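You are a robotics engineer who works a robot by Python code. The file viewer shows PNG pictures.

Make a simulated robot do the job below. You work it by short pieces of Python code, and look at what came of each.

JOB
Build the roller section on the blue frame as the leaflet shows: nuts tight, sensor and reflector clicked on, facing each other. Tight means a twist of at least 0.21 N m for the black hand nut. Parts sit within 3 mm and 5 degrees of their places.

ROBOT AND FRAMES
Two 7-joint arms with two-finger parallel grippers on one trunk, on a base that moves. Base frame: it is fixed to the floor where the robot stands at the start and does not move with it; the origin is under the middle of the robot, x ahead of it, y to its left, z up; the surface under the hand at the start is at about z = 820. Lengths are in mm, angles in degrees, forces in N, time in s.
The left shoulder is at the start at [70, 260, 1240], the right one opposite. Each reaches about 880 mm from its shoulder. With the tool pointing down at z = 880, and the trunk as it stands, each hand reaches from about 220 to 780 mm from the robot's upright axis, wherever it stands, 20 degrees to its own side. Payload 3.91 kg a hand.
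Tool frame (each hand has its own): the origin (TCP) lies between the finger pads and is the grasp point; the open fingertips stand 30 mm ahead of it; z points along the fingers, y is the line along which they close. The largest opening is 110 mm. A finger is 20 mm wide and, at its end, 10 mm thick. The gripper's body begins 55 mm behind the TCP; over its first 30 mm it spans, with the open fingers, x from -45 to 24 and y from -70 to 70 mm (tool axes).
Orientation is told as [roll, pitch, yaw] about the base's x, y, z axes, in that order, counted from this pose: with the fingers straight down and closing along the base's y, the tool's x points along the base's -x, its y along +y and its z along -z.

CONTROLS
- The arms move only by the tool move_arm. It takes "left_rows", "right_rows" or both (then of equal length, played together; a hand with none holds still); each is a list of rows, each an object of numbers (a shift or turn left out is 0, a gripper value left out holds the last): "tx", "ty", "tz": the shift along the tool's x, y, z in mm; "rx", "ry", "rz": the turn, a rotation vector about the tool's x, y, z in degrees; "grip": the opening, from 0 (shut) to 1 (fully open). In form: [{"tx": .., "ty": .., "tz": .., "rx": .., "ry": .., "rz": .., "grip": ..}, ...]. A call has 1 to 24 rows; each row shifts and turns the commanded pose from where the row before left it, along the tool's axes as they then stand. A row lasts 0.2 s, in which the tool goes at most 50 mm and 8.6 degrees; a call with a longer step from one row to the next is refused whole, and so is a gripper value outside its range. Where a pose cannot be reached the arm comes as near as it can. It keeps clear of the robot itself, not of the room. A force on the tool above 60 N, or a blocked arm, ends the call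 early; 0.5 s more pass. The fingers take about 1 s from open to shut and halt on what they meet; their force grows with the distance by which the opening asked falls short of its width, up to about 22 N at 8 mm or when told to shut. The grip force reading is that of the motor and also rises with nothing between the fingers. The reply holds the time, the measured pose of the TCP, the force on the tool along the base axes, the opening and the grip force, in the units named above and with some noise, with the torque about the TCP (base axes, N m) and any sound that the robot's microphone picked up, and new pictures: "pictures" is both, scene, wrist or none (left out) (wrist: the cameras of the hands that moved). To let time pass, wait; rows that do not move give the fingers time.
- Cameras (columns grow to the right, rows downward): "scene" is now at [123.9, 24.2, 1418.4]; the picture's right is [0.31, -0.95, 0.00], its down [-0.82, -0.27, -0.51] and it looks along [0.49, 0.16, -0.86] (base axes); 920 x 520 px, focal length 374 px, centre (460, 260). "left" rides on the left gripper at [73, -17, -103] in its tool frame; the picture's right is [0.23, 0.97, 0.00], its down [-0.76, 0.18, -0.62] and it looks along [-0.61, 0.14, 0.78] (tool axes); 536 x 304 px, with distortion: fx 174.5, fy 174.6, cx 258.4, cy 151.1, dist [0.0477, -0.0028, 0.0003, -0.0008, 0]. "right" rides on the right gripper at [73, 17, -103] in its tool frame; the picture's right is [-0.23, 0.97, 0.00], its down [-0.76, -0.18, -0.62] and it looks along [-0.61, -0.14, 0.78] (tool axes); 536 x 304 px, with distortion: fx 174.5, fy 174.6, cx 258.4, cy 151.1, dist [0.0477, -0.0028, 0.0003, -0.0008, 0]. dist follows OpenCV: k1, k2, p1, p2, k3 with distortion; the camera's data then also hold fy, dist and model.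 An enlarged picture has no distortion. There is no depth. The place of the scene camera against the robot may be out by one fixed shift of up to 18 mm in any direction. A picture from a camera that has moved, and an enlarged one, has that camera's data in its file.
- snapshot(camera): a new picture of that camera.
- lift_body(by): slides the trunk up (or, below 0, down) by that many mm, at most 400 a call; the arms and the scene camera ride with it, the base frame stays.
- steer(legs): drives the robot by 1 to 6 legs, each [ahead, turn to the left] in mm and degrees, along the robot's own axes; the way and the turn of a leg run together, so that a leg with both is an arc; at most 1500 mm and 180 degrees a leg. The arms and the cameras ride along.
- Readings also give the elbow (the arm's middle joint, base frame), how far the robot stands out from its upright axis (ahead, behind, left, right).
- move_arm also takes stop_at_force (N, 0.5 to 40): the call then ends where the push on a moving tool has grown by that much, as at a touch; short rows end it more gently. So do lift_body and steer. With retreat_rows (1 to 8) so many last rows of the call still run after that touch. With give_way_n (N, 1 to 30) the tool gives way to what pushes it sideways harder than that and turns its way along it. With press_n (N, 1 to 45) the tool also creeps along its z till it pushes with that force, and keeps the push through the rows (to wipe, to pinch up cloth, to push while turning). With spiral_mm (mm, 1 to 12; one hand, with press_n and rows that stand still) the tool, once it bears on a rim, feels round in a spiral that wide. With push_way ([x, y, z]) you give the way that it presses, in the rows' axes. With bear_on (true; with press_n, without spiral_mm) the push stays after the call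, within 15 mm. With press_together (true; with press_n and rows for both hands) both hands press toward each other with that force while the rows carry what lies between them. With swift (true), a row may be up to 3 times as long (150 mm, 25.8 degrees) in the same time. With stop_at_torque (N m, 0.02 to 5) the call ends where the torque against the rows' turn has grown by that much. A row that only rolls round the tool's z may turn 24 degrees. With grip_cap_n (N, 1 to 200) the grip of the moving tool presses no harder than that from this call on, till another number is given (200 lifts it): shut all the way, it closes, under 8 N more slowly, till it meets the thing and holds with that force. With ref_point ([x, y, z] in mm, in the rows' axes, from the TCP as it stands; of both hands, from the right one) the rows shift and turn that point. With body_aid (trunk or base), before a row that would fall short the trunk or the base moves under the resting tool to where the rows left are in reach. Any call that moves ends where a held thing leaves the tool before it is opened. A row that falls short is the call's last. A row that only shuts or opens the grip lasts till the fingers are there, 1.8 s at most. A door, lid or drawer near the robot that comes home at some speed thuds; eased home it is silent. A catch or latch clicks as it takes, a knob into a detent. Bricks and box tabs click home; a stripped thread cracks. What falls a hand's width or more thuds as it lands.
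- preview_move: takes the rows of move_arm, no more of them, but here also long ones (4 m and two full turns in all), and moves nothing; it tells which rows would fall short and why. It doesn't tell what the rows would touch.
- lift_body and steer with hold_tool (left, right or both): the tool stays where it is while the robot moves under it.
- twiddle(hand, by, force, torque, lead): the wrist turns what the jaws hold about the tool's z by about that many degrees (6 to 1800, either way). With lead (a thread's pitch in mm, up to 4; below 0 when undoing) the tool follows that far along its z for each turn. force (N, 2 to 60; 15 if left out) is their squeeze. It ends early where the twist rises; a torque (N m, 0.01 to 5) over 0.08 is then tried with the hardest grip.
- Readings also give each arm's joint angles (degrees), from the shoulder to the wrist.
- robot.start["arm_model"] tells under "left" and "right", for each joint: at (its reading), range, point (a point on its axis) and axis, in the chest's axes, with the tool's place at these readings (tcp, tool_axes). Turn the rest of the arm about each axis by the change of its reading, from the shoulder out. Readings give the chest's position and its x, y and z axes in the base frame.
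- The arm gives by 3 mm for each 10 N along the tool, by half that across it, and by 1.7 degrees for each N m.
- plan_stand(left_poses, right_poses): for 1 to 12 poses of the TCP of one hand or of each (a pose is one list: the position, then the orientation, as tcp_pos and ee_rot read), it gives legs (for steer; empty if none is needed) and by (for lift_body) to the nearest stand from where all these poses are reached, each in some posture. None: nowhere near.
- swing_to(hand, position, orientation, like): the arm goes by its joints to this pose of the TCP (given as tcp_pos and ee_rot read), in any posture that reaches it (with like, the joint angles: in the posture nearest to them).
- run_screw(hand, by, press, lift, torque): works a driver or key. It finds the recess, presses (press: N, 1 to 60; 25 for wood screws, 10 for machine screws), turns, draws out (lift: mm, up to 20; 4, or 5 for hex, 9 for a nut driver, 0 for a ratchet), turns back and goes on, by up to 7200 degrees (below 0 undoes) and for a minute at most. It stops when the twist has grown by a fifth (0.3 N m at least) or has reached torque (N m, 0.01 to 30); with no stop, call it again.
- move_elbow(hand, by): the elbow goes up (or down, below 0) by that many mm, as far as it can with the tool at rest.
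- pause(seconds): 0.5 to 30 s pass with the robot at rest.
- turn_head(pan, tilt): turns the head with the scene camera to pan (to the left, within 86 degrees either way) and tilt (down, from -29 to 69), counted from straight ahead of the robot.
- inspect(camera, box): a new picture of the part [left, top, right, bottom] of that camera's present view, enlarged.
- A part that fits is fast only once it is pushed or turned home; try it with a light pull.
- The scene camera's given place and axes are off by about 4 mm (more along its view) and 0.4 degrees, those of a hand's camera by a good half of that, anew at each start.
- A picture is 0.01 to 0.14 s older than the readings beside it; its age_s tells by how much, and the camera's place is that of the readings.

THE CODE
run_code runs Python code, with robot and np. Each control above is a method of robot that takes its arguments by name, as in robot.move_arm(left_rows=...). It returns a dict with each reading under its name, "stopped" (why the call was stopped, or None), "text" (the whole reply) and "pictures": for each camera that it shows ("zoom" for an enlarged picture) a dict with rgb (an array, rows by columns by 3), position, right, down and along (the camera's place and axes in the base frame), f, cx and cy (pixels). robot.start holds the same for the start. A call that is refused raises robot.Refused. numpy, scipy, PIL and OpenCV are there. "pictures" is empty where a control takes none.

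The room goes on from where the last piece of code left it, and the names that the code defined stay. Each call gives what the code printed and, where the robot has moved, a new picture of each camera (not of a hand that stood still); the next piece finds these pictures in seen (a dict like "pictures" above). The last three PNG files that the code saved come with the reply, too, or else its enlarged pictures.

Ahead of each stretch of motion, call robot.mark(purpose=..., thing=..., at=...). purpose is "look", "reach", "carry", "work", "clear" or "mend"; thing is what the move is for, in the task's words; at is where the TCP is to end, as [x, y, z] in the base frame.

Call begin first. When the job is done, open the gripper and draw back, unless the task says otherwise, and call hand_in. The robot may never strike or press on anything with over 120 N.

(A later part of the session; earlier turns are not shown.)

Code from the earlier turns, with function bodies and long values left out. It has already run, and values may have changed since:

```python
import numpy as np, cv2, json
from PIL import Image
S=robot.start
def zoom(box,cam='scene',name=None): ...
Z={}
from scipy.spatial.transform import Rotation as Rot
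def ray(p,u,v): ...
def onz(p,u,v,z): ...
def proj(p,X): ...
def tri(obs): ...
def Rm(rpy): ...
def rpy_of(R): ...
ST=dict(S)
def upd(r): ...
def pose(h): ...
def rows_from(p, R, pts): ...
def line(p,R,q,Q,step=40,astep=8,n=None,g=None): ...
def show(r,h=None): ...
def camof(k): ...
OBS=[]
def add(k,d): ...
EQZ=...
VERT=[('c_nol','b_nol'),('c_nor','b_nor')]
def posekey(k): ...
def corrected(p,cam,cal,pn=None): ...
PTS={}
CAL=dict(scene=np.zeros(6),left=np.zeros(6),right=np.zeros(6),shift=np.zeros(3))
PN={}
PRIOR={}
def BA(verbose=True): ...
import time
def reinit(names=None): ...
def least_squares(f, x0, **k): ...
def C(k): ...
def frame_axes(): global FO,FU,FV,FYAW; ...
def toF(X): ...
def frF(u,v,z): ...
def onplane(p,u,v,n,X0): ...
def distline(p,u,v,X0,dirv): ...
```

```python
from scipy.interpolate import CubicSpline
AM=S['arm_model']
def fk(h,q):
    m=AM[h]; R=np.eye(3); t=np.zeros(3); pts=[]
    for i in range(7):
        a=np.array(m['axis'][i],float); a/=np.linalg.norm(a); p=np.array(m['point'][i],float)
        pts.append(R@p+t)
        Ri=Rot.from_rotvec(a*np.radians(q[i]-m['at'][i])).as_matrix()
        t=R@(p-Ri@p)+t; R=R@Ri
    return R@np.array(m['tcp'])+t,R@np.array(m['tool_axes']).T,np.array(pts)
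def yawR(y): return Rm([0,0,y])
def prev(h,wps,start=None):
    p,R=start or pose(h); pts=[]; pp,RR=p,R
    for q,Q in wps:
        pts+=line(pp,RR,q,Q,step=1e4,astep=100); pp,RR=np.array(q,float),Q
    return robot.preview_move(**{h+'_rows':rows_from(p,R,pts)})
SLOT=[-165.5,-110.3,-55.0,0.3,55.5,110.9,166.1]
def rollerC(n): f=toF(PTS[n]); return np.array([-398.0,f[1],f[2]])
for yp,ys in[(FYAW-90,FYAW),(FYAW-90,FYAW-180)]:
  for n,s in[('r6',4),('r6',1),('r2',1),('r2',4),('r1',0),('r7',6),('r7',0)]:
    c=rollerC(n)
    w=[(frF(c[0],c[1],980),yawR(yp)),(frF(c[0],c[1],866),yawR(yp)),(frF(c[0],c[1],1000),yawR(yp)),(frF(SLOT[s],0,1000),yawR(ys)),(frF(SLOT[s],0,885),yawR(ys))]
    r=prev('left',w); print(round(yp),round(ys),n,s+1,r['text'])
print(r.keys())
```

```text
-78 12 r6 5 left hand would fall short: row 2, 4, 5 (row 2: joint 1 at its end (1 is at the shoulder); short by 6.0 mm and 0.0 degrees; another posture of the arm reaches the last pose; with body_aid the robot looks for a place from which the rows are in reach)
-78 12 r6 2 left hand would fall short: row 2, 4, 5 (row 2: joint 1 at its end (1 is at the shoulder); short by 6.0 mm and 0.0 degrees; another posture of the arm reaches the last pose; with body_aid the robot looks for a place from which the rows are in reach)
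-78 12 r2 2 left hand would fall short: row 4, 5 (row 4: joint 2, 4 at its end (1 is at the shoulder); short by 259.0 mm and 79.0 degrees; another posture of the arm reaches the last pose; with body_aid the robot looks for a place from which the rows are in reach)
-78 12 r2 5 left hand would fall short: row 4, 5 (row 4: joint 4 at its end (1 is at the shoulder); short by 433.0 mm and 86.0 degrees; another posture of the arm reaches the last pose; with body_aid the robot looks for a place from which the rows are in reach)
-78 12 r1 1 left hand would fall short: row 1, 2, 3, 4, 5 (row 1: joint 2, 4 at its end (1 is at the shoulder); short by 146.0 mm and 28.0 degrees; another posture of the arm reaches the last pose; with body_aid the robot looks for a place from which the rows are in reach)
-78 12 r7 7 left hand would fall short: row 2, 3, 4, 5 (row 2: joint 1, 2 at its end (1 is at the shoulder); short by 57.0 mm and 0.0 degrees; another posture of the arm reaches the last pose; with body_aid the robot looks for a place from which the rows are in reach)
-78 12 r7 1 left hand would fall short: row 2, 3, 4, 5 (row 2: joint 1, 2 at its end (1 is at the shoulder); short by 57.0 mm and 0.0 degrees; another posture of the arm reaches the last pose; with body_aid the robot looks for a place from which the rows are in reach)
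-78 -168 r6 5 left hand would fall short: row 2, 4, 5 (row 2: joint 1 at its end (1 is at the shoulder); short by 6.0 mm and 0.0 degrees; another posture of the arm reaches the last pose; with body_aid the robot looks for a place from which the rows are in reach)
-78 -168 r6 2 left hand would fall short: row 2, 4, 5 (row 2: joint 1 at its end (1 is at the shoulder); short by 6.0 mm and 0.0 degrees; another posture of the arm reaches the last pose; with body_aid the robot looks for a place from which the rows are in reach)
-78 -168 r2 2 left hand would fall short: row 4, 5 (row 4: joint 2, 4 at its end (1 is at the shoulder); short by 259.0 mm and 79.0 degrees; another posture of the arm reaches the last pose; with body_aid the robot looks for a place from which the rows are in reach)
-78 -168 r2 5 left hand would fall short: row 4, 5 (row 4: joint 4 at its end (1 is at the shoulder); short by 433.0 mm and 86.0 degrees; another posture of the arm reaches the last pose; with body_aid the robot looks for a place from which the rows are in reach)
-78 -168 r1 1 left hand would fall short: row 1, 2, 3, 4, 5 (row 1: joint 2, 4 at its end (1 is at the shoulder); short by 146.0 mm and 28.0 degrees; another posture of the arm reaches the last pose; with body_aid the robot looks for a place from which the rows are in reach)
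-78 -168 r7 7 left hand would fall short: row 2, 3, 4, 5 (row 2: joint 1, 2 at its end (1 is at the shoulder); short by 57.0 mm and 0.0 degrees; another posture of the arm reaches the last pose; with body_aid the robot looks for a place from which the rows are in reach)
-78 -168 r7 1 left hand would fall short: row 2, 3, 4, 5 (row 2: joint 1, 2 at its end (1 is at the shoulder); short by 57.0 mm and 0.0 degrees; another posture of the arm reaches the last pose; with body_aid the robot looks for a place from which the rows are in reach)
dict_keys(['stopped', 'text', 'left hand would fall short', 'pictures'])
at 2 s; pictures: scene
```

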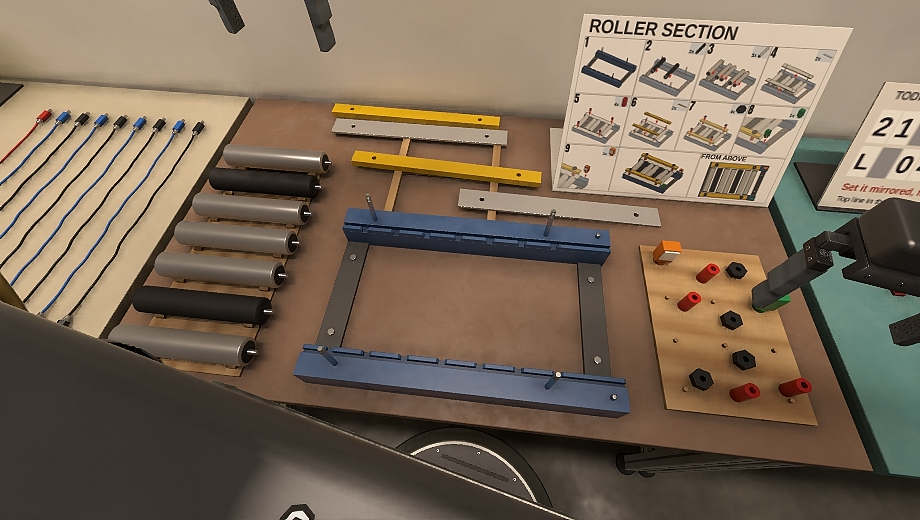

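```python
def fkJ(h,q):
    m=AM[h]; R=np.eye(3); t=np.zeros(3); P=[];A=[]
    for i in range(7):
        a=np.array(m['axis'][i],float); a/=np.linalg.norm(a); p=np.array(m['point'][i],float)
        P.append(R@p+t); A.append(R@a)
        th=np.radians(q[i]-m['at'][i]); K=np.array([[0,-a[2],a[1]],[a[2],0,-a[0]],[-a[1],a[0],0]])
        Ri=np.eye(3)+np.sin(th)*K+(1-np.cos(th))*K@K
        t=R@(p-Ri@p)+t; R=R@Ri
    x=R@np.array(m['tcp'])+t; P=np.array(P);A=np.array(A)
    J=np.vstack([np.cross(A,x-P).T,200*A.T])
    return x,R@np.array(m['tool_axes']).T,J,P
def ik(h,pos,R,q0,chest=None,center=0.0,it=60):
    cp,cy=chest if chest else (np.array(ST['chest position']),np.degrees(np.arctan2(ST['chest axes'][0][1],ST['chest axes'][0][0])))
    Rc=Rot.from_euler('z',cy,degrees=True).as_matrix(); pos=Rc.T@(np.array(pos)-cp); R=Rc.T@R
    rg=np.array(AM[h]['range']); q=np.array(q0,float); mid=rg.mean(1); half=(rg[:,1]-rg[:,0])/2
    for i in range(it):
        x,Q,J,P=fkJ(h,q); e=np.concatenate([pos-x,200*Rot.from_matrix(R@Q.T).as_rotvec()])
        if np.linalg.norm(e)<0.2 and (center==0 or i>it-10): break
        Jp=J.T@np.linalg.inv(J@J.T+100*np.eye(6)); dq=np.degrees(Jp@e)
        if center and i<it-10:
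            z=(q-mid)/half; dq+=(np.eye(7)-np.linalg.pinv(J)@J)@(-center*np.sign(z)*np.abs(z)**7*30)
        dq*=min(1,15/np.abs(dq).max()); q=np.clip(q+dq,rg[:,0],rg[:,1])
    x,Q,J,P=fkJ(h,q); e=np.concatenate([pos-x,200*Rot.from_matrix(R@Q.T).as_rotvec()])
    return q,np.linalg.norm(e),np.minimum(q-rg[:,0],rg[:,1]-q).min(),Rc@P[3]+cp
rng=np.random.default_rng(0)
def sols(h,pos,R,n=40,chest=None):
    rg=np.array(AM[h]['range']); out=[]
    for i in range(n):
        q,e,m,el=ik(h,pos,R,rng.uniform(rg[:,0],rg[:,1]),chest,center=1.0,it=70)
        if e<1 and not any(np.abs(q-o[0]).max()<25 for o in out): out.append((q,m,el))
    return sorted(out,key=lambda o:-o[1])
t0=time.time()
for lab,pos,y in[('r6',frF(-398,213,866),FYAW-90),('r1',frF(-398,-119,866),FYAW-90),('s7',frF(166,0,885),FYAW),('s1',frF(-166,0,885),FYAW)]:
    print(lab,pos)
    for q,m,el in sols('left',pos,yawR(y),25): print('  ',q,round(m),el)
print(time.time()-t0)
```

```text
r6 [499.5 552.2 866. ]
   [ 90.1   8.6 115.7  76.9  64.9   5.7 105.3] 19 [ 439.5  345.1 1228. ]
   [  85.7   60.4 -107.5   75.8  -68.8    3.    28.4] 15 [ 280.8  575.1 1215.7]
r1 [174.9 482.8 866. ]
   [ -8.8 103.5 -47.6 139.  -37.1 -27.4  42.1] 5 [ 100.3  633.9 1303.3]
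   [ 22.1  99.6 -69.9 139.2 -48.4 -26.8  43.4] 5 [  66.5  638.6 1276.8]
   [ 92.7  29.8 126.  139.6  62.  -25.8  30. ] 4 [ 386.1  470.3 1237.5]
   [-59.7  71.5  37.9 140.3 -82.1 -23.6  46.5] 2 [  -6.   625.6 1168.6]
s7 [409.1 -43.8 885. ]
   [  95.4  -10.9 -116.8   97.5  -61.7    1.8 -150.4] 12 [ 435.8  162.2 1261.4]
s1 [339.7 280.8 885. ]
   [  90.8   43.2 -117.4  137.6  -70.7  -19.  -166.9] 5 [ 364.6  499.5 1231. ]
3.1959574222564697
at 2 s; pictures: none, as the robot has not moved
```

```python
qA=np.array([80,60,-105,80,-68,3,28.])
def margins(h,poses,q0,chest):
    out=[]
    for lab,pos,R in poses:
        q,e,m,el=ik(h,pos,R,q0,chest,center=1.0,it=90); out.append('%s:%s'%(lab,('%d'%m if e<1 else 'X%d'%e)))
    return ' '.join(out)
poses=[]
for n in('r1','r2','r3','r6','r7'):
    c=rollerC(n); poses+=[(n,frF(c[0],c[1],866),yawR(FYAW-90)),(n+'u',frF(c[0]+60,c[1],990),yawR(FYAW-100))]
for s in(0,1,3,6):
    poses+=[('s%d'%(s+1),frF(SLOT[s],0,885),yawR(FYAW-180)),('s%du'%(s+1),frF(SLOT[s],0,990),yawR(FYAW-180))]
for dz in(0,50,90,130):
    print(dz,margins('left',poses,qA,(np.array([0,0,1241.+dz]),0)))
print(robot.plan_stand(left_poses=[list(p)+list(rpy_of(R)) for l,p,R in [poses[i] for i in (0,1,2,3,8,9,10,11,16,17)]])['text'])
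```

```text
0 r1:4 r1u:X125 r2:12 r2u:X59 r3:14 r3u:X4 r6:15 r6u:8 r7:14 r7u:9 s1:6 s1u:X17 s2:8 s2u:0 s4:17 s4u:11 s7:13 s7u:14
50 r1:11 r1u:X91 r2:19 r2u:X21 r3:21 r3u:4 r6:18 r6u:11 r7:17 r7u:11 s1:13 s1u:0 s2:15 s2u:3 s4:17 s4u:14 s7:13 s7u:13
90 r1:17 r1u:X61 r2:24 r2u:1 r3:27 r3u:8 r6:21 r6u:13 r7:20 r7u:13 s1:16 s1u:4 s2:16 s2u:7 s4:16 s4u:17 s7:13 s7u:13
130 r1:23 r1u:X17 r2:30 r2u:6 r3:32 r3u:13 r6:23 r6u:15 r7:19 r7u:15 s1:18 s1u:9 s2:17 s2u:11 s4:17 s4u:17 s7:14 s7u:13
legs: [[0.0, -90.0], [75.0, 0.0], [0.0, 90.0]]
by: -200.0
at 2 s; pictures: scene
```

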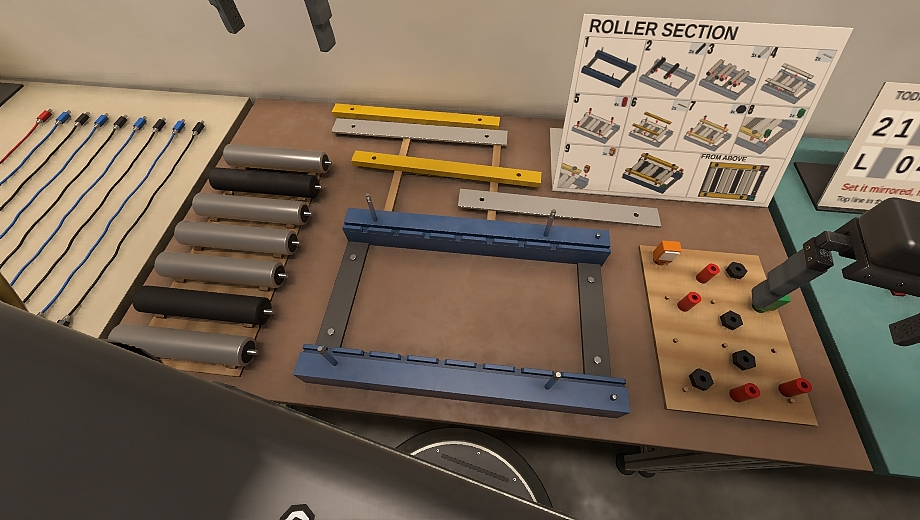

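```python
c=rollerC('r6'); hov=frF(c[0],c[1],960)
robot.mark(purpose='reach',thing='black roller',at=hov.tolist())
r=upd(robot.lift_body(by=130)); print(r['text'])
q,e,m,el=ik('left',hov,yawR(FYAW-90),qA,center=1.0,it=90); print(q,e,m,el)
q0=np.array(ST['left_joint angles'])
for s in np.linspace(0,1,9):
    x,Q,J,P=fkJ('left',q0+(q-q0)*s); print(round(s,2),x+ST['chest position'],Q[:,2],P[3]+ST['chest position'])
Z['s2_a']=zoom([300,190,470,360])
Z['s2_b']=zoom([480,195,640,375])
```

```text
time: 4.0
left_tcp_pos: [486.4, 358.9, 1323.6]
left_ee_rot: [0.0, 0.2, -0.1]
left_ft_force: [0.4, -0.7, 0.0]
left_moment: [0.0, 0.0, 0.02]
left_width: 110.1
left_finger_force: 0.1
left_joint angles: [-30.3, 146.1, 32.9, 106.5, -62.1, 39.9, 148.0]
left_elbow: [254.2, 456.3, 1633.4]
right_tcp_pos: [374.0, -264.3, 1226.0]
right_ee_rot: [0.0, 0.2, 0.0]
right_ft_force: [-1.0, -0.5, 0.4]
right_moment: [0.0, 0.03, 0.01]
right_width: 110.0
right_finger_force: 0.0
right_joint angles: [116.8, 44.0, -95.1, 140.7, -83.6, 22.7, -173.0]
right_elbow: [335.5, -499.4, 1501.0]
trunk travel left (down, up): [-880.0, 60.0]
robot x, y, heading: [1.0, -0.4, 0.3]
stands out: [540.0, 284.0, 539.0, 569.0]
chest position: [0.3, 0.6, 1370.9]
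chest axes: [[1.0, 0.0, -0.0006], [0.0, 1.0, 0.0], [0.0006, 0.0, 1.0]]
head pan, tilt: [18.1, 59.1]
[  78.5   59.1 -103.2   72.2  -66.3    1.3   26.1] 3.956454445131756e-13 17.73507618100919 [ 284.5  569.9 1320.3]
0.0 [ 485.8  359.5 1324.3] [-0. -0. -1.] [ 255.7  457.6 1637.3]
0.12 [ 469.   496.8 1345.4] [ 0.2 -0.  -1. ] [ 177.5  521.1 1625.5]
0.25 [ 423.6  606.9 1318.9] [ 0.3 -0.  -1. ] [ 112.5  573.3 1582.1]
0.38 [ 379.7  672.  1247.3] [ 0.3 -0.1 -1. ] [  73.1  611.5 1516. ]
0.5 [ 359.   687.  1151.6] [ 0.3 -0.1 -1. ] [  66.6  633.8 1440.9]
0.62 [ 367.1  661.3 1058.9] [ 0.2 -0.2 -1. ] [  93.1  639.6 1372.4]
0.75 [397.8 615.2 990.2] [ 0.1 -0.2 -1. ] [ 146.2  629.6 1324.2]
0.88 [442.8 572.5 955.4] [ 0.  -0.2 -1. ] [ 214.6  605.6 1305.7]
1.0 [499.  552.1 960. ] [-0.  0. -1.] [ 284.5  569.9 1320.3]
at 4 s; pictures: scene, right, left, 068_zoom.png, 069_zoom.png
```

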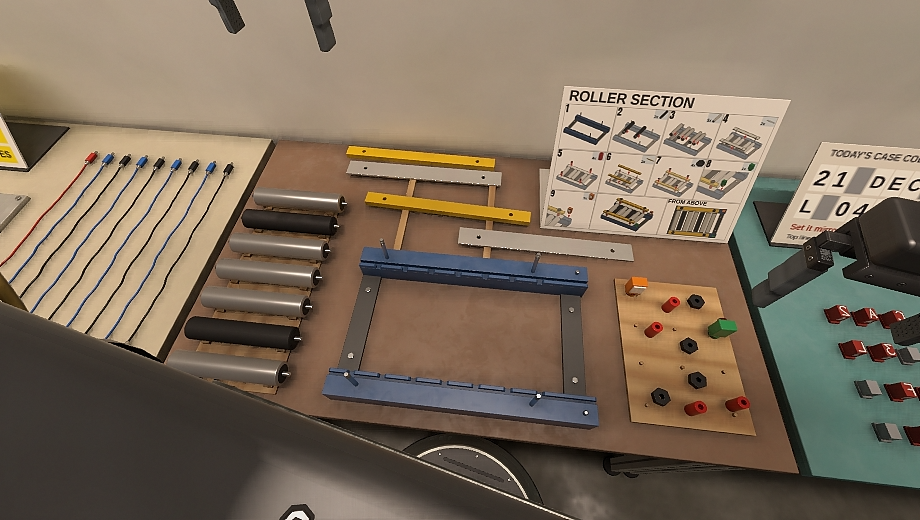

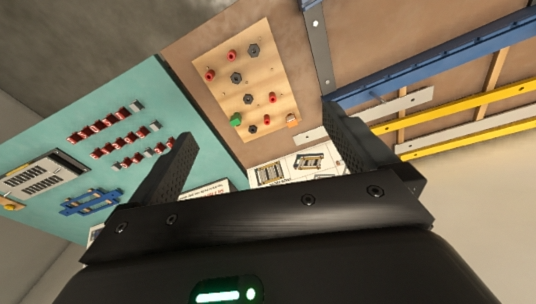

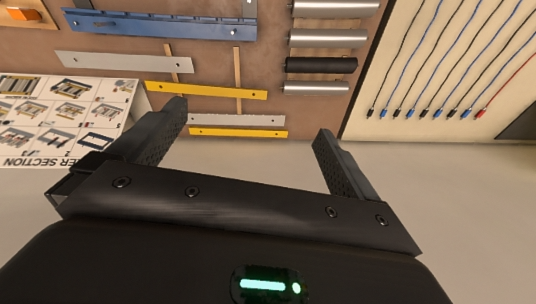

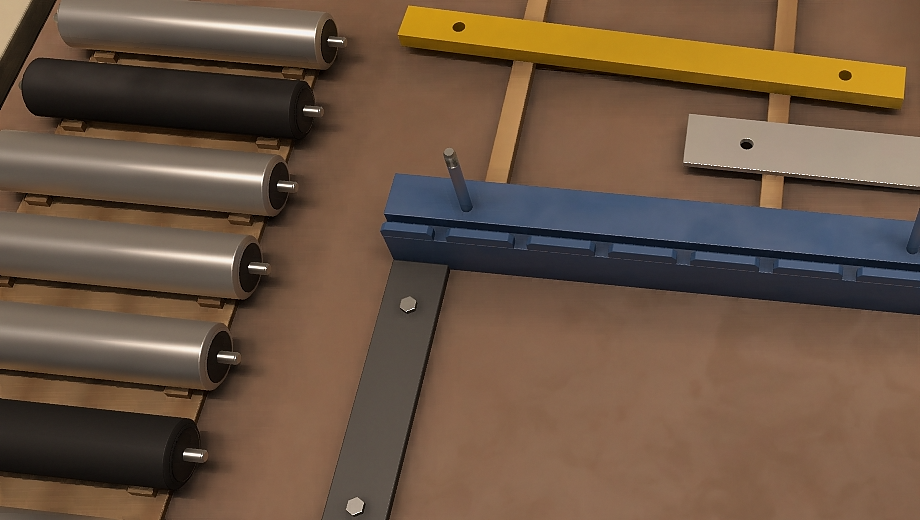

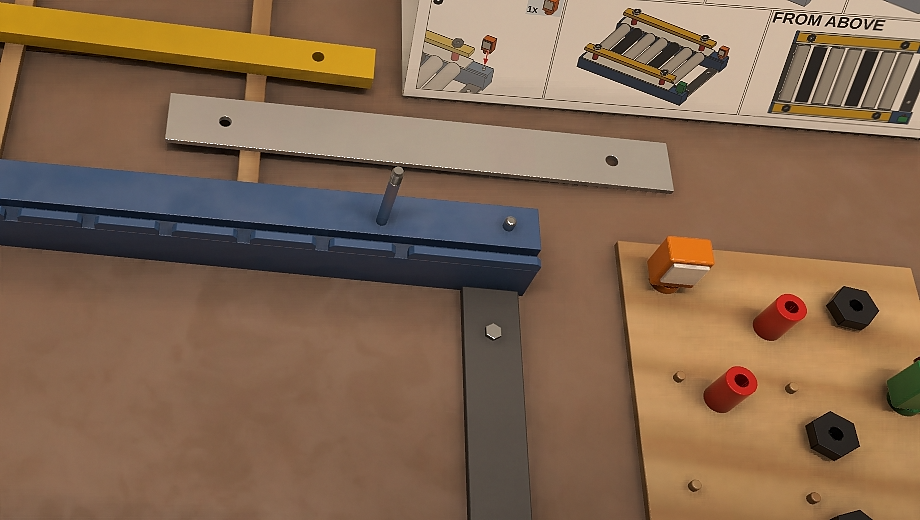

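```python
add('s2_a',dict(st_fl=(449,152),bolt_fl=(407.5,303),bolt_nl=(354.5,506),y1l=(459,27),y1r=(845.5,75.5),g1l=(747,143.5),c_fol=(396,174),c_fil=(385,213)))
add('s2_b',dict(st_fr=(398.5,171),peg_f=(511,220.5),bolt_fr=(494,330.5),g1r=(612,161),g1l=(225,121.5),y1r=(318.5,56.5),sp4=(791,306),sp3=(742,380),nutD=(856,305),nutC=(837,433.5),c_for=(539,209),c_fir=(540,249),bd_fl=(618,241)))
hov=frF(c[0],c[1],975)
q,e,m,el=ik('left',hov,yawR(FYAW-90),qA,center=1.0,it=90)
robot.mark(purpose='reach',thing='black roller',at=hov.tolist())
r=upd(robot.swing_to(hand='left',position=hov.tolist(),orientation=[0,0,FYAW-90],like=q.tolist())); print(hov); print(r['text'])
```

```text
[499.  552.1 975. ]
time: 8.4
left_tcp_pos: [499.5, 551.7, 974.9]
left_ee_rot: [0.0, -0.3, -77.7]
left_ft_force: [-0.1, 0.2, -1.1]
left_moment: [0.0, 0.03, 0.01]
left_width: 110.1
left_finger_force: 0.1
left_joint angles: [78.8, 59.9, -100.6, 72.9, -69.1, 0.7, 25.9]
left_elbow: [280.5, 570.8, 1325.3]
right_tcp_pos: [373.6, -264.5, 1226.3]
right_ee_rot: [0.0, 0.2, 0.0]
right_ft_force: [0.2, -0.2, 0.3]
right_moment: [-0.01, 0.0, 0.03]
right_width: 110.0
right_finger_force: 0.0
right_joint angles: [116.4, 44.0, -95.3, 140.7, -83.5, 22.2, -172.9]
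right_elbow: [334.6, -499.5, 1501.5]
trunk travel left (down, up): [-880.0, 60.0]
robot x, y, heading: [1.0, -0.4, 0.3]
stands out: [570.0, 284.0, 648.0, 569.0]
chest position: [0.6, -0.1, 1372.7]
chest axes: [[1.0, 0.0, -0.0003], [0.0, 1.0, 0.0001], [0.0003, -0.0001, 1.0]]
head pan, tilt: [18.1, 59.1]
at 8 s; pictures: scene, left
```

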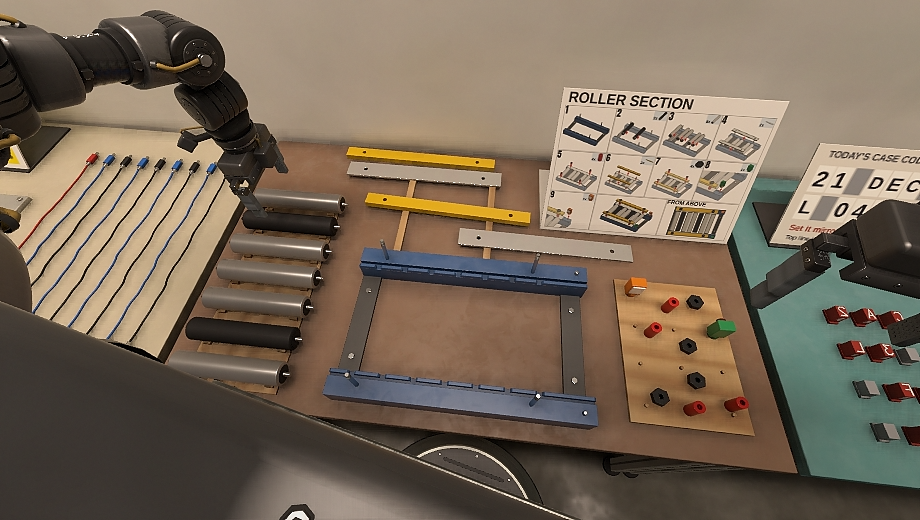

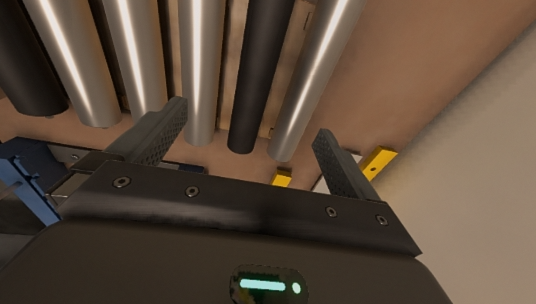

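```python
def overlay(k,pts,name,scale=1,lines=None):
    q=C(k); im=np.ascontiguousarray(Z[k]['rgb'].copy())
    if scale!=1: im=cv2.resize(im,None,fx=scale,fy=scale,interpolation=cv2.INTER_CUBIC)
    for n,X in pts.items():
        if (np.array(X)-q['position'])@q['along']<=5: continue
        u,v=proj(q,X)[0]
        if -5<u<Z[k]['rgb'].shape[1] and -5<v<Z[k]['rgb'].shape[0]:
            cv2.drawMarker(im,(int(round(u*scale)),int(round(v*scale))),(0,255,0),cv2.MARKER_CROSS,9,1); print(k,n,round(u,1),round(v,1))
    for L in (lines or []):
        uv=proj(q,L)*scale
        cv2.polylines(im,[np.round(uv*16).astype(np.int32)],False,(0,255,255),1,cv2.LINE_AA,4)
    Image.fromarray(im).save(name)
Z['l3_a']=zoom([330,130,420,190],'left')
Z['l3_b']=zoom([215,125,305,185],'left')
Z['l3_c']=zoom([0,125,100,225],'left')
for k in('l3_a','l3_b','l3_c'):
    q=C(k)
    for n,X in PTS.items():
        u,v=proj(q,X)[0]
        if 0<u<536 and 0<v<306: print(k,n,round(u,1),round(v,1))
```

```text
l3_a g2l 102.0 218.7
l3_a y2l 274.5 204.5
l3_a y2_a 322.3 106.0
l3_a g2_b 224.9 140.8
l3_a g2_a 110.3 118.3
l3_a y2_b 395.4 123.5
l3_b r6 182.3 140.6
l3_b r7 371.2 177.0
l3_b y1_b 443.2 274.0
l3_b y1_a 369.0 258.3
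l3_c b_nol 127.3 41.4
l3_c bolt_fl 533.3 144.8
l3_c bolt_nl 282.9 104.7
l3_c c_nil 104.0 109.3
l3_c c_nol 28.0 98.1
l3_c r3 379.0 9.4
l3_c r4 523.0 36.9
at 8 s; pictures: 073_zoom.png, 074_zoom.png, 075_zoom.png
```

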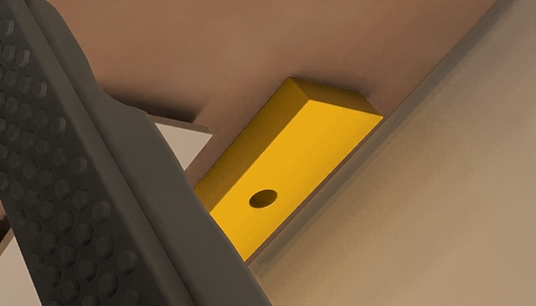

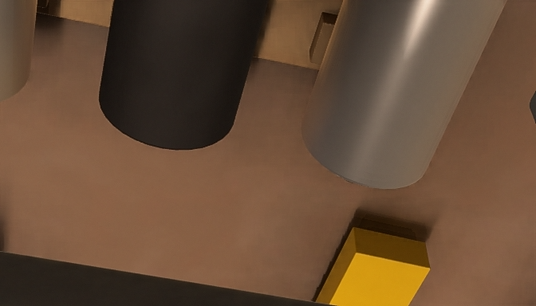

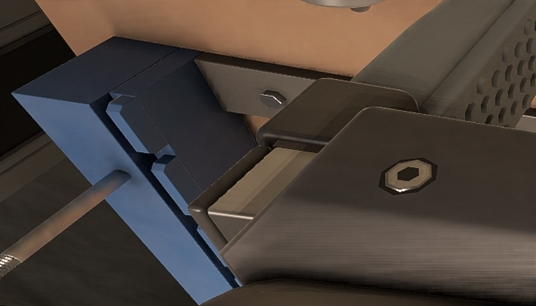

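```python
add('l3_a',dict(y2l=(263,198.5),y2_a=(309,99),y2_b=(383,118),g2_b=(213,135)))
add('l3_b',dict(y1_a=(355,253),y1_b=(430,268)))
add('l3_c',dict(b_nol=(115,36),bolt_nl=(272,100),c_nil=(89,104),c_nol=(11,93)))
BA(False); frame_axes(); print(FO,FYAW)
for n in('r1','r2','r6','r7','c_nol','b_nol','st_fl','st_nr'): print(n,PTS[n],toF(PTS[n]))
Z['l3_d']=zoom([140,0,400,170],'left')
def cyl_lines(q,c,ax,r,h):
    d=c-q['position']; d=d-ax*(d@ax); D=np.linalg.norm(d); d/=D; n=np.cross(ax,d); a=np.arcsin(r/D)
    return [np.array([c+r*(s*np.cos(a)*n-np.sin(a)*d)+ax*t for t in(-h,0,h)]) for s in(-1,1)]
q=C('l3_d'); L=[]
for n in('r5','r6','r7'):
    cc=rollerC(n); L+=cyl_lines(q,frF(*cc),FU,21.75,100)
overlay('l3_d',{},'o1.png',2,L)
```

```text
res r_d g1_d [0.2 3.9]
cost 36.0 n 173
{'scene': [0.31, 0.02, 2.97, 0.04, -0.25, -0.22], 'left': [2.12, 0.84, -0.74, 0.16, 0.16, -0.26], 'right': [0.7, -2.19, -2.24, 0.09, 0.11, 0.06], 'shift': [6.71, -1.27, -11.39]}
[372.5 120.6   0. ] 12.191547309136421
r1 [195.9 370.7 846.9] [-281.8 -119.8  846.9]
r2 [261.  384.9 846.9] [-281.9  -53.2  846.9]
r6 [520.6 441.3 846.9] [-282.3  212.5  846.9]
r7 [585.3 454.9 846.9] [-281.8  278.6  846.9]
c_nol [182.2 289.5 871. ] [-205.3 -150.3  871. ]
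b_nol [182.2 289.5 821.2] [-205.3 -150.3  821.2]
st_fl [466.5 294.6 938.1] [-150.3  128.7  938.1]
st_nr [278.9 -53.7 938. ] [ 150.5 -128.3  938. ]
at 8 s; pictures: o1.png
```

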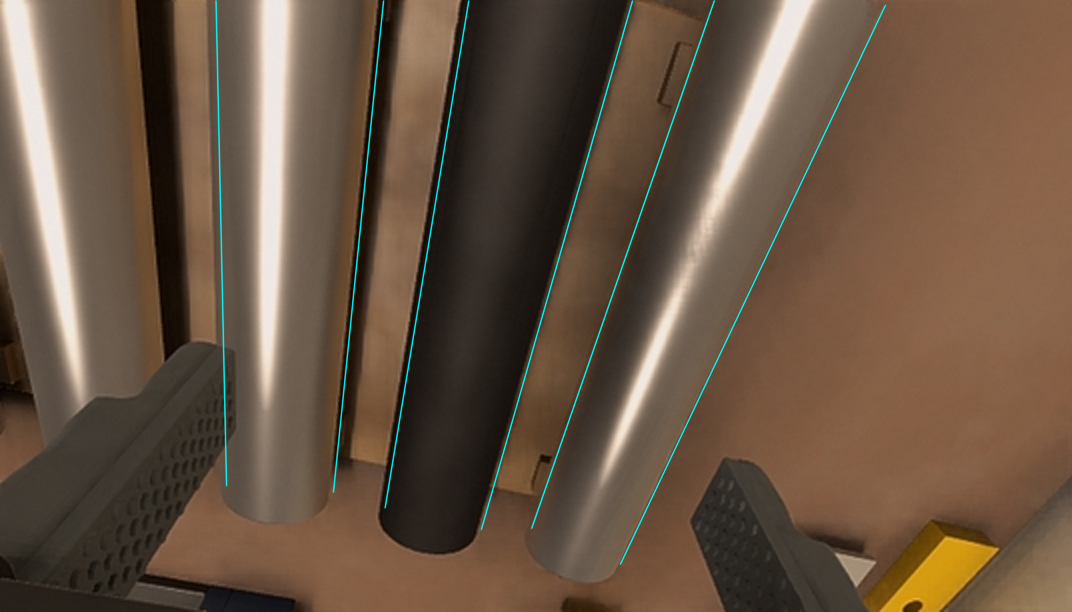

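```python
Z['l3_f1']=zoom([130,85,220,145],'left')
Z['l3_f2']=zoom([290,115,380,175],'left')
Z['l3_f3']=zoom([100,140,400,260],'left')
def toolpts(k,h,X):
    p,R=pose(h); return proj(C(k),np.array(X,float)@R.T+p)
for k,s in(('l3_f1',-1),('l3_f2',1)):
    print(k,toolpts(k,'left',[[10,55*s,30],[-10,55*s,30],[10,65*s,30]]))
```

```text
l3_f1 [[340.2  68.1]
 [340.3 180.8]
 [272.9  53.3]]
l3_f2 [[191.6  61.6]
 [144.1 152.8]
 [244.7  73.4]]
at 8 s; pictures: 077_zoom.png, 078_zoom.png, 079_zoom.png
```

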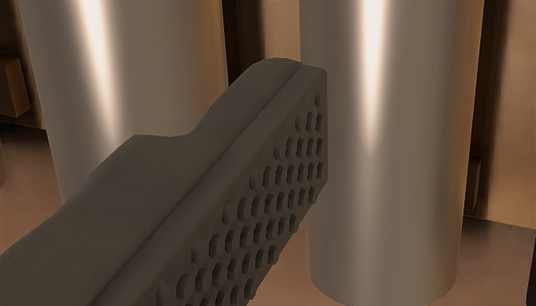

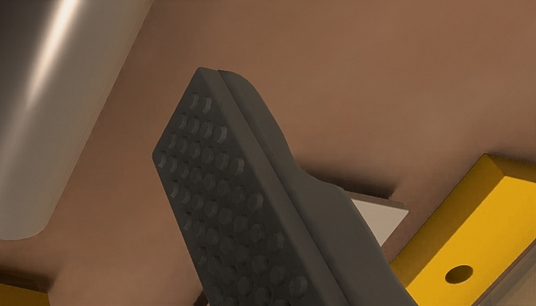

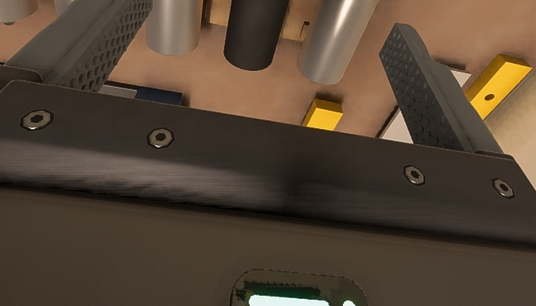

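```python
np.set_printoptions(precision=2,suppress=True,linewidth=160)
for i in range(3):
    r=upd(robot.pause(seconds=0.5)); s=robot.snapshot(camera='left')['pictures']['left']; s2=robot.snapshot(camera='right')['pictures']['right']
    p,R=pose('left'); p2,R2=pose('right')
    print(r['left_tcp_pos'],r['left_ee_rot'],s['position'],s['along'].tolist(),R.T@(s['position']-p),'|',r['right_tcp_pos'],s2['position'],R2.T@(s2['position']-p2),r['left_joint angles'])
```

```text
[499.4, 551.6, 975.0] [0.0, -0.2, -77.7] [ 466.6  620.7 1077.8] [0.2651, -0.5649, -0.7814] [  74.14  -17.33 -103.06] | [373.8, -264.4, 1226.1] [ 300.6 -247.5 1330.2] [  73.38   16.9  -103.97] [78.8, 59.9, -100.5, 73.0, -69.1, 0.6, 26.0]
[499.4, 551.6, 975.0] [0.0, -0.3, -77.7] [ 466.5  620.8 1077.8] [0.2653, -0.565, -0.7812] [  74.08  -17.4  -103.19] | [373.8, -264.4, 1226.2] [ 300.6 -247.5 1330.2] [  73.38   16.9  -103.87] [78.8, 59.9, -100.5, 73.0, -69.1, 0.6, 26.0]
[499.3, 551.7, 975.0] [0.0, -0.3, -77.7] [ 466.5  620.8 1077.8] [0.2654, -0.565, -0.7812] [  73.96  -17.33 -103.19] | [373.7, -264.4, 1226.2] [ 300.5 -247.4 1330.2] [  73.38   17.   -103.87] [78.8, 59.9, -100.5, 73.0, -69.1, 0.6, 26.0]
at 10 s; pictures: scene
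```

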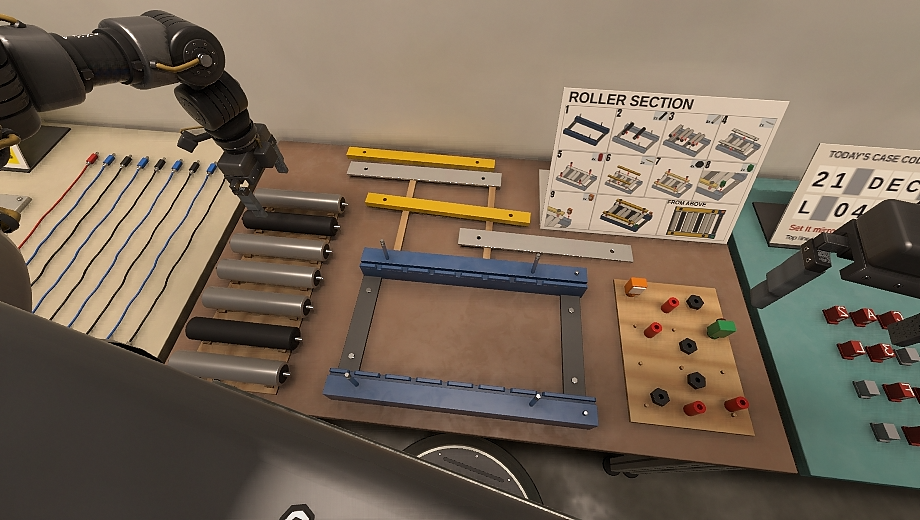

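```python
np.set_printoptions(precision=1,suppress=True,linewidth=160)
p,R=pose('left')
def tool_plane(k,uv,x,h='left'):
    p,R=pose(h); X=onplane(C(k),*uv,R[:,0],p+R[:,0]*x); return R.T@(X-p)
for uv in[(327,69),(302,62),(270,58),(245,72),(225,93),(192,133),(137,135),(60,208),(0,250)]: print('f1',uv,tool_plane('l3_f1',uv,10))
print(tool_plane('l3_f1',(327,178),-10))
for uv in[(198,67),(218,69),(240,73),(262,98),(297,170),(345,188)]: print('f2',uv,tool_plane('l3_f2',uv,10))
print(tool_plane('l3_f2',(152,155),-10))
Z['s3_h']=zoom([200,130,320,240])
Z['s3_rh']=zoom([740,220,860,320])
```

```text
f1 (327, 69) [ 10.  -56.4  28.7]
f1 (302, 62) [ 10.  -60.2  29.2]
f1 (270, 58) [ 10.  -64.6  28.2]
f1 (245, 72) [ 10.  -65.8  22. ]
f1 (225, 93) [ 10.  -65.7  14.5]
f1 (192, 133) [ 10.  -65.    2.3]
f1 (137, 135) [ 10.  -70.2  -0.9]
f1 (60, 208) [ 10.  -69.9 -18.8]
f1 (0, 250) [ 10.  -71.  -27.6]
[-10.  -57.   30.1]
f2 (198, 67) [10.  55.9 28.5]
f2 (218, 69) [10.  59.9 29.4]
f2 (240, 73) [10.  64.2 29.8]
f2 (262, 98) [10.  65.6 22.3]
f2 (297, 170) [10.  64.   1.9]
f2 (345, 188) [10.  70.9 -0.3]
[-10.   56.7  29.8]
at 10 s; pictures: 090_zoom.png, 091_zoom.png
```

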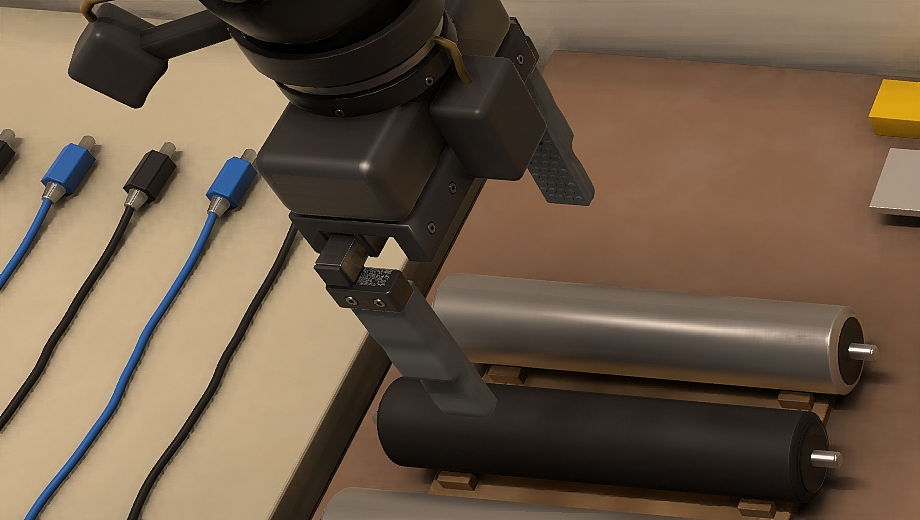

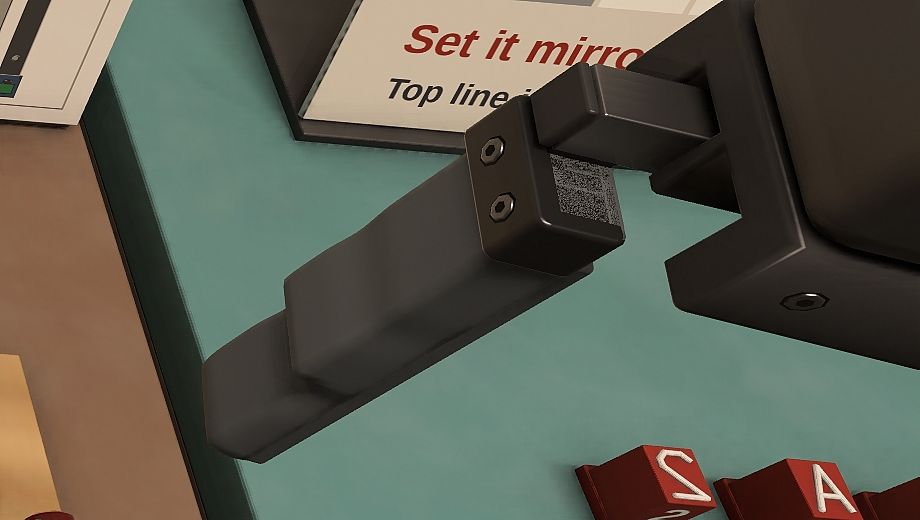

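```python
from scipy.ndimage import map_coordinates, gaussian_filter
def edge_on(k,uv,nrm,w=8,sig=1.0,tang=4):
    im=Z[k]['rgb'].astype(float); s=np.arange(-w,w+0.01,0.25); nrm=np.array(nrm)/np.linalg.norm(nrm); tg=np.array([-nrm[1],nrm[0]])
    prof=0
    for t in np.linspace(-tang,tang,7):
        P=np.array(uv)+s[:,None]*nrm+t*tg
        prof=prof+np.stack([map_coordinates(im[...,c],[P[:,1],P[:,0]],order=1,mode='nearest') for c in range(3)],1)/7
    g=np.linalg.norm(np.gradient(gaussian_filter(prof,(sig*2,0)),axis=0),axis=1); i=np.argmax(g)
    return np.array(uv)+s[i]*nrm,s[i],g[i]*4
q=C('l3_d'); SIL=[]
for n in('r5','r6','r7'):
    cc=rollerC(n)
    for si,L in enumerate(cyl_lines(q,frF(*cc),FU,21.75,100)):
        out=[]
        for f in(0.42,0.55,0.7,0.95):
            X=L[0]+(L[2]-L[0])*f; uv=proj(q,X)[0]; d=proj(q,X+FU)[0]-uv
            e,s,g=edge_on('l3_d',uv,[d[1],-d[0]],6); out.append((round(s,2),round(g),np.round(e).tolist()))
            SIL.append(('l3_d',n,e,s,g))
        print(n,si,out)
Z['l3_s1']=zoom([105,160,215,215],'left');Z['l3_s2']=zoom([305,185,405,240],'left')
```

```text
r5 0 [(np.float64(-4.25), 40, [105.0, 89.0]), (np.float64(-4.25), 30, [106.0, 132.0]), (np.float64(5.0), 10, [117.0, 175.0]), (np.float64(-5.25), 11, [108.0, 233.0])]
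r5 1 [(np.float64(-2.5), 64, [179.0, 103.0]), (np.float64(-2.5), 63, [174.0, 143.0]), (np.float64(-2.25), 65, [171.0, 182.0]), (np.float64(-2.25), 19, [165.0, 236.0])]
r6 0 [(np.float64(-3.75), 87, [212.0, 113.0]), (np.float64(-3.5), 88, [206.0, 152.0]), (np.float64(-3.25), 79, [199.0, 191.0]), (np.float64(-3.0), 66, [191.0, 244.0])]
r6 1 [(np.float64(-2.25), 35, [276.0, 131.0]), (np.float64(-2.25), 28, [266.0, 168.0]), (np.float64(-2.25), 21, [255.0, 204.0]), (np.float64(-2.25), 55, [241.0, 255.0])]
r7 0 [(np.float64(1.5), 8, [311.0, 137.0]), (np.float64(-2.5), 8, [295.0, 171.0]), (np.float64(-2.25), 11, [283.0, 206.0]), (np.float64(-1.0), 4, [268.0, 255.0])]
r7 1 [(np.float64(-1.0), 10, [368.0, 156.0]), (np.float64(-1.25), 14, [352.0, 191.0]), (np.float64(-1.25), 28, [335.0, 225.0]), (np.float64(-1.25), 21, [313.0, 273.0])]
at 10 s; pictures: 092_zoom.png, 093_zoom.png
```

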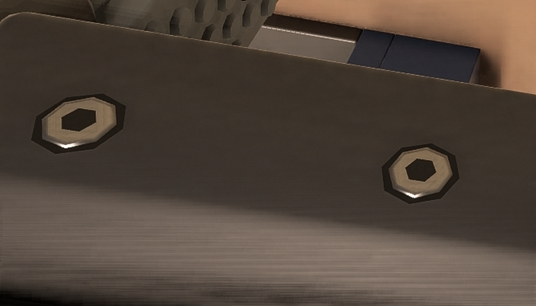

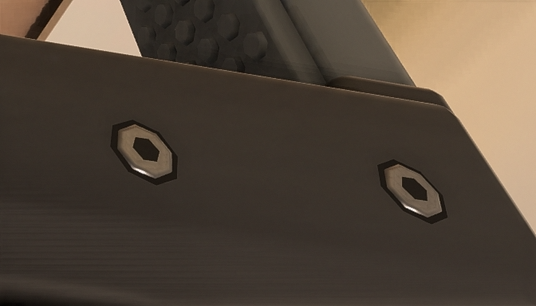

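```python
Z['r3_s1']=zoom([100,195,200,252],'right');Z['r3_s2']=zoom([290,170,400,227],'right')
Z['r3_f1']=zoom([140,118,230,170],'right');Z['r3_f2']=zoom([295,88,385,140],'right')
for i,ks in enumerate([('r3_s1','r3_s2'),('r3_f1','r3_f2')]):
    Image.fromarray(np.vstack([Z[k]['rgb'] for k in ks])).save('o%d.png'%i)
```

```text
at 10 s; pictures: o0.png, o1.png
```

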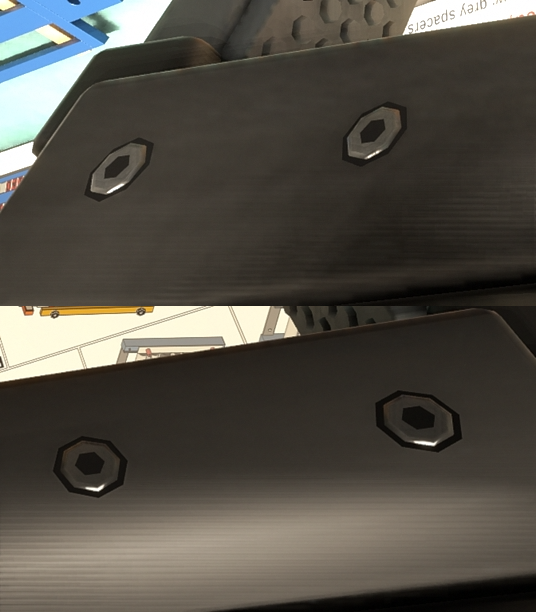

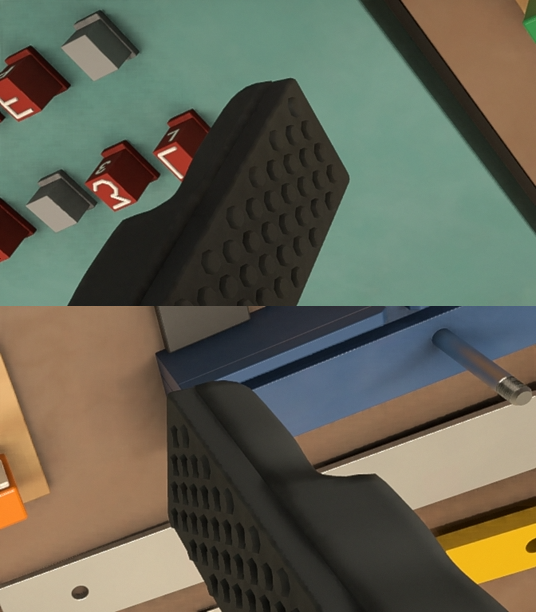

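```python
def nomcam(h):
    s=-1 if h=='left' else 1
    al=np.array([-73,-17*s,94.6]); al=np.array([-0.6067,-0.1407*s,0.7823]); al/=np.linalg.norm(al)
    ri=np.array([-0.2262*s,0.9741,0]); ri-=al*(ri@al); ri/=np.linalg.norm(ri); dn=np.cross(al,ri)
    return dict(position=np.array([73.,17*s,-103]),right=ri,down=dn,along=al)
def toolcam(k,cal=None):
    h=camof(k); p=dict(Z[k]); p.update(nomcam(h)); return corrected(p,h,cal or CAL)
TOBS=[('l3_s1','so',-1,79,120),('l3_s1','si',-1,420,171),('l3_s2','si',1,146,150),('l3_s2','so',1,414,189),
 ('r3_s1','so',-1,117,167),('r3_s1','si',-1,373,131),('r3_s2','si',1,90,463-306),('r3_s2','so',1,418,417-306),
 ('l3_f1','fa',-1,327,69),('l3_f1','fb',-1,327,178),('l3_f2','fa',1,198,67),('l3_f2','fb',1,152,155),
 ('r3_f1','fa',-1,294,79),('r3_f1','fb',-1,350,181),('r3_f2','fa',1,168,391-306),('r3_f2','fb',1,168,524-306)]
TP=dict(so=np.array([20,47,-60.]),si=np.array([20,25,-60.]),fa=np.array([10,56,29.5]),fb=np.array([-10,56,29.5]))
SILS=[(k,n,e) for k,n,e,s,g in SIL if g>15]
def BA(verbose=False):
    names=sorted({o[1] for o in OBS}); pks=sorted({posekey(o[0]) for o in OBS}|{posekey(s[0]) for s in SILS})
    reinit([n for n in names if n not in PTS] or names[:0]) if any(n not in PTS for n in names) else None
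    ni={n:i for i,n in enumerate(names)}; pi={k:i for i,k in enumerate(pks)}; tn=list(TP)
    x0=np.concatenate([CAL['scene'],CAL['left'],CAL['right'],CAL['shift']]+[PN.get(k,np.zeros(6)) for k in pks]+[PTS[n] for n in names]+[TP[n] for n in tn]+[[22.0]])
    byk={}
    for o in OBS: byk.setdefault(o[0],[]).append(o)
    a=21+6*len(pks); b=a+3*len(names)
    def unpack(x): return dict(scene=x[:6],left=x[6:12],right=x[12:18],shift=x[18:21]),x[21:a].reshape(-1,6),x[a:b].reshape(-1,3),x[b:-1].reshape(-1,3),x[-1]
    rep_of={}
    for k in list(byk)+[s[0] for s in SILS]: rep_of.setdefault(posekey(k),k)
    PK={k:posekey(k) for k in list(byk)+[s[0] for s in SILS]}
    def res(x,rep=False):
        cal,pn,X,T,rr=unpack(x); out=[]
        cams={pk:corrected(Z[k],pk[0],cal,pn[pi[pk]]) for pk,k in rep_of.items()}
        def cam(k):
            q=dict(Z[k]); c=cams[PK[k]]; q.update({a_:c[a_] for a_ in('position','right','down','along')}); return q
        for k,os_ in byk.items():
            e=proj(cam(k),X[[ni[o[1]] for o in os_]])-np.array([[o[2],o[3]] for o in os_])
            if rep:
                for o,ee in zip(os_,e):
                    if np.abs(ee).max()>2.5: print('  res',k,o[1],ee)
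            out.append(e.ravel())
        for k,n,e in SILS:
            o,d=ray(cam(k),*e); nn=np.cross(d,FU); nn/=np.linalg.norm(nn); out.append([(abs((X[ni[n]]-o)@nn)-rr)/0.7])
        tc={h:corrected(nomcam(h),h,cal) for h in('left','right')}
        for k,n,s,u,v in TOBS:
            q=dict(Z[k]); q.update(tc[camof(k)]); e=proj(q,T[tn.index(n)]*[1,s,1])[0]-[u,v]; out.append(e/2)
            if rep and np.abs(e).max()>4: print('  tres',k,n,e)
        out.append([(T[2,0]+T[3,0])/0.3,(T[2,0]-10)/1,(T[2,1]-T[3,1])/0.2,(T[2,2]-T[3,2])/0.2,(T[2,2]-30)/0.8,(T[2,1]-55.5)/1.0,(T[0,0]-T[1,0])/0.05,(T[0,2]-T[1,2])/0.1,(rr-22)/1])
        out+= [cal['scene'][:3]/np.array([2.5,2.5,4]),cal['scene'][3:]/0.3,cal['shift']/8]
        for c in('left','right'): out+=[cal[c][:3]/np.array([1.5,1.5,2.2]),cal[c][3:]/0.2]
        for k,i in pi.items():
            s=(0.4,0.03) if k[0]=='scene' else (0.9,0.1)
            out+=[pn[i,:3]/s[0],pn[i,3:]/s[1]]
        for g in EQZ:
            g=[n for n in g if n in ni]
            if len(g)>1:
                z=X[[ni[n] for n in g],2]; out.append((z-z.mean())/0.15)
        for a_,b_ in VERT:
            if a_ in ni and b_ in ni: out.append((X[ni[a_],:2]-X[ni[b_],:2])/0.1)
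        for n,(v,s) in PRIOR.items():
            if n in ni: out.append((X[ni[n]]-np.array(v))/np.array(s))
        out.append((X[:,2]-850)/500)
        return np.concatenate(out)
    s=least_squares(res,x0)
    cal,pn,X,T,rr=unpack(s.x)
    for c in cal: CAL[c]=cal[c].copy()
    for k,i in pi.items(): PN[k]=pn[i].copy()
    for n,i in ni.items(): PTS[n]=X[i].copy()
    for i,n in enumerate(tn): TP[n]=T[i].copy()
    sd=np.sqrt(np.diag(np.linalg.pinv(s.jac.T@s.jac)))[a:b].reshape(-1,3)
    res(s.x,True); frame_axes()
    print('cost',round(s.cost,1),'n',len(OBS),'rr',round(rr,2)); print({c:np.round(v,2).tolist() for c,v in CAL.items()}); print('FO',FO,FYAW,'sd',sd[ni['st_fl']],'ztop',PTS['c_nol'][2],PTS['b_nol'][2])
    if verbose:
        for k in pks: print(k[0],np.array(k[1:]),np.round(PN[k],2).tolist())
        print(TP)
t0=time.time(); BA(True); print(time.time()-t0)
for n in('r1','r2','r6','r7','st_fl','st_nr'): print(n,PTS[n],toF(PTS[n]))
```

```text
res r_d g1_d [0.2 3.9]
cost 45.5 n 173 rr 21.92
{'scene': [0.24, 0.05, 3.24, 0.04, -0.26, -0.2], 'left': [2.68, -0.57, -0.22, 0.1, 0.11, -0.31], 'right': [2.28, -3.43, -1.07, 0.16, 0.08, 0.12], 'shift': [6.69, -0.48, -12.91]}
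FO [372.1 121.4   0. ] 12.179226969797465 sd [0.8 0.6 1.3] ztop 870.357770372466 820.6851516724298
left [ 411.9  341.4 1297.7] [-0.27, 0.3, 0.07, 0.03, 0.02, -0.0]
left [ 412.5  343.  1297.6] [-0.03, -0.1, -0.29, 0.04, 0.06, 0.01]
left [ 466.8  620.9 1077.7] [0.76, -0.22, -0.13, -0.02, 0.01, -0.01]
right [ 300.6 -247.2 1199.1] [-0.09, 0.01, 0.55, -0.04, -0.08, 0.06]
right [ 305.1  -72.8 1215.2] [-0.42, 0.01, -0.05, 0.02, 0.03, -0.01]
scene [ 123.8   25.1 1419. ] [0.04, 0.03, -0.07, 0.0, 0.0, 0.0]
scene [ 124.6   24.1 1548.3] [-0.03, -0.04, 0.04, -0.0, -0.0, 0.0]
{'so': array([ 23.9,  45.8, -65.4]), 'si': array([ 23.9,  25.2, -65.4]), 'fa': array([ 9.8, 56.1, 29.5]), 'fb': array([-9.9, 56.1, 29.4])}
3.0227935314178467
r1 [195.7 370.3 847.6] [-280.5 -119.8  847.6]
r2 [260.6 384.5 847.6] [-280.7  -53.5  847.6]
r6 [518.8 440.6 847.7] [-281.1  210.8  847.7]
r7 [583.6 454.2 847.6] [-280.7  276.9  847.6]
st_fl [465.9 295.1 937.4] [-150.   128.4  937.4]
st_nr [278.6 -52.4 937.3] [ 150.2 -128.   937.3]
at 10 s; pictures: none, as the robot has not moved
```

```python
def rollerC(n): f=toF(PTS[n]); return np.array([-397.0,f[1],f[2]])
CMD={}
def mv(h,pts,check=True,start=None,**k):
    p,R=start or CMD.get(h) or pose(h)
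    rows=rows_from(p,R,pts)
    if check:
        pv=robot.preview_move(**{h+'_rows':rows})
        if 'fall short' in pv['text'] and 'would fall short' in pv['text']: raise RuntimeError(pv['text'])
    r=upd(robot.move_arm(**{h+'_rows':rows},**k))
    CMD[h]=(np.array(pts[-1][0],float),pts[-1][1]) if not r['stopped'] and 'out of reach' not in r['text'] else None
    return r
def rep(r,h):
    p,R=pose(h); print(h,'F-pos',toF(p),'rot',np.array(r[h+'_ee_rot']),'F',r[h+'_ft_force'],'M',r[h+'_moment'],'w',r[h+'_width'],'gf',r[h+'_finger_force'],'q',np.round(r[h+'_joint angles']).tolist(),'t',r['time'],'stop',r['stopped'])
    base=('time','left_','right_','trunk','robot x','stands out','chest','head pan')
    for l in r['text'].split('\n'):
        if not l.startswith(base) and 'joints allow' not in l: print('   >',l)
CMD['left']=(hov,yawR(-77.95))
c=rollerC('r6'); Rp=yawR(FYAW-90); g=58/110
p,R=CMD['left']
pts=line(p,R,frF(c[0],c[1],912),Rp,n=5,g=g)+[(frF(c[0],c[1],z),Rp,g) for z in(895,880,870.6)]
robot.mark(purpose='reach',thing='black roller',at=pts[-1][0].tolist())
print(robot.preview_move(left_rows=rows_from(p,R,pts))['text'])
r=mv('left',pts,pictures='both'); rep(r,'left'); print(c)
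```

```text
every row is in reach
left F-pos [-397.9  210.5  869.6] rot [ -0.2  -0.2 -78. ] F [-0.1, 0.7, 0.2] M [-0.02, 0.02, -0.03] w 57.6 gf 0.1 q [66.0, 53.0, -102.0, 59.0, -56.0, 3.0, 21.0] t 11.9 stop None
[-397.   210.8  847.7]
at 12 s; pictures: scene, left
```

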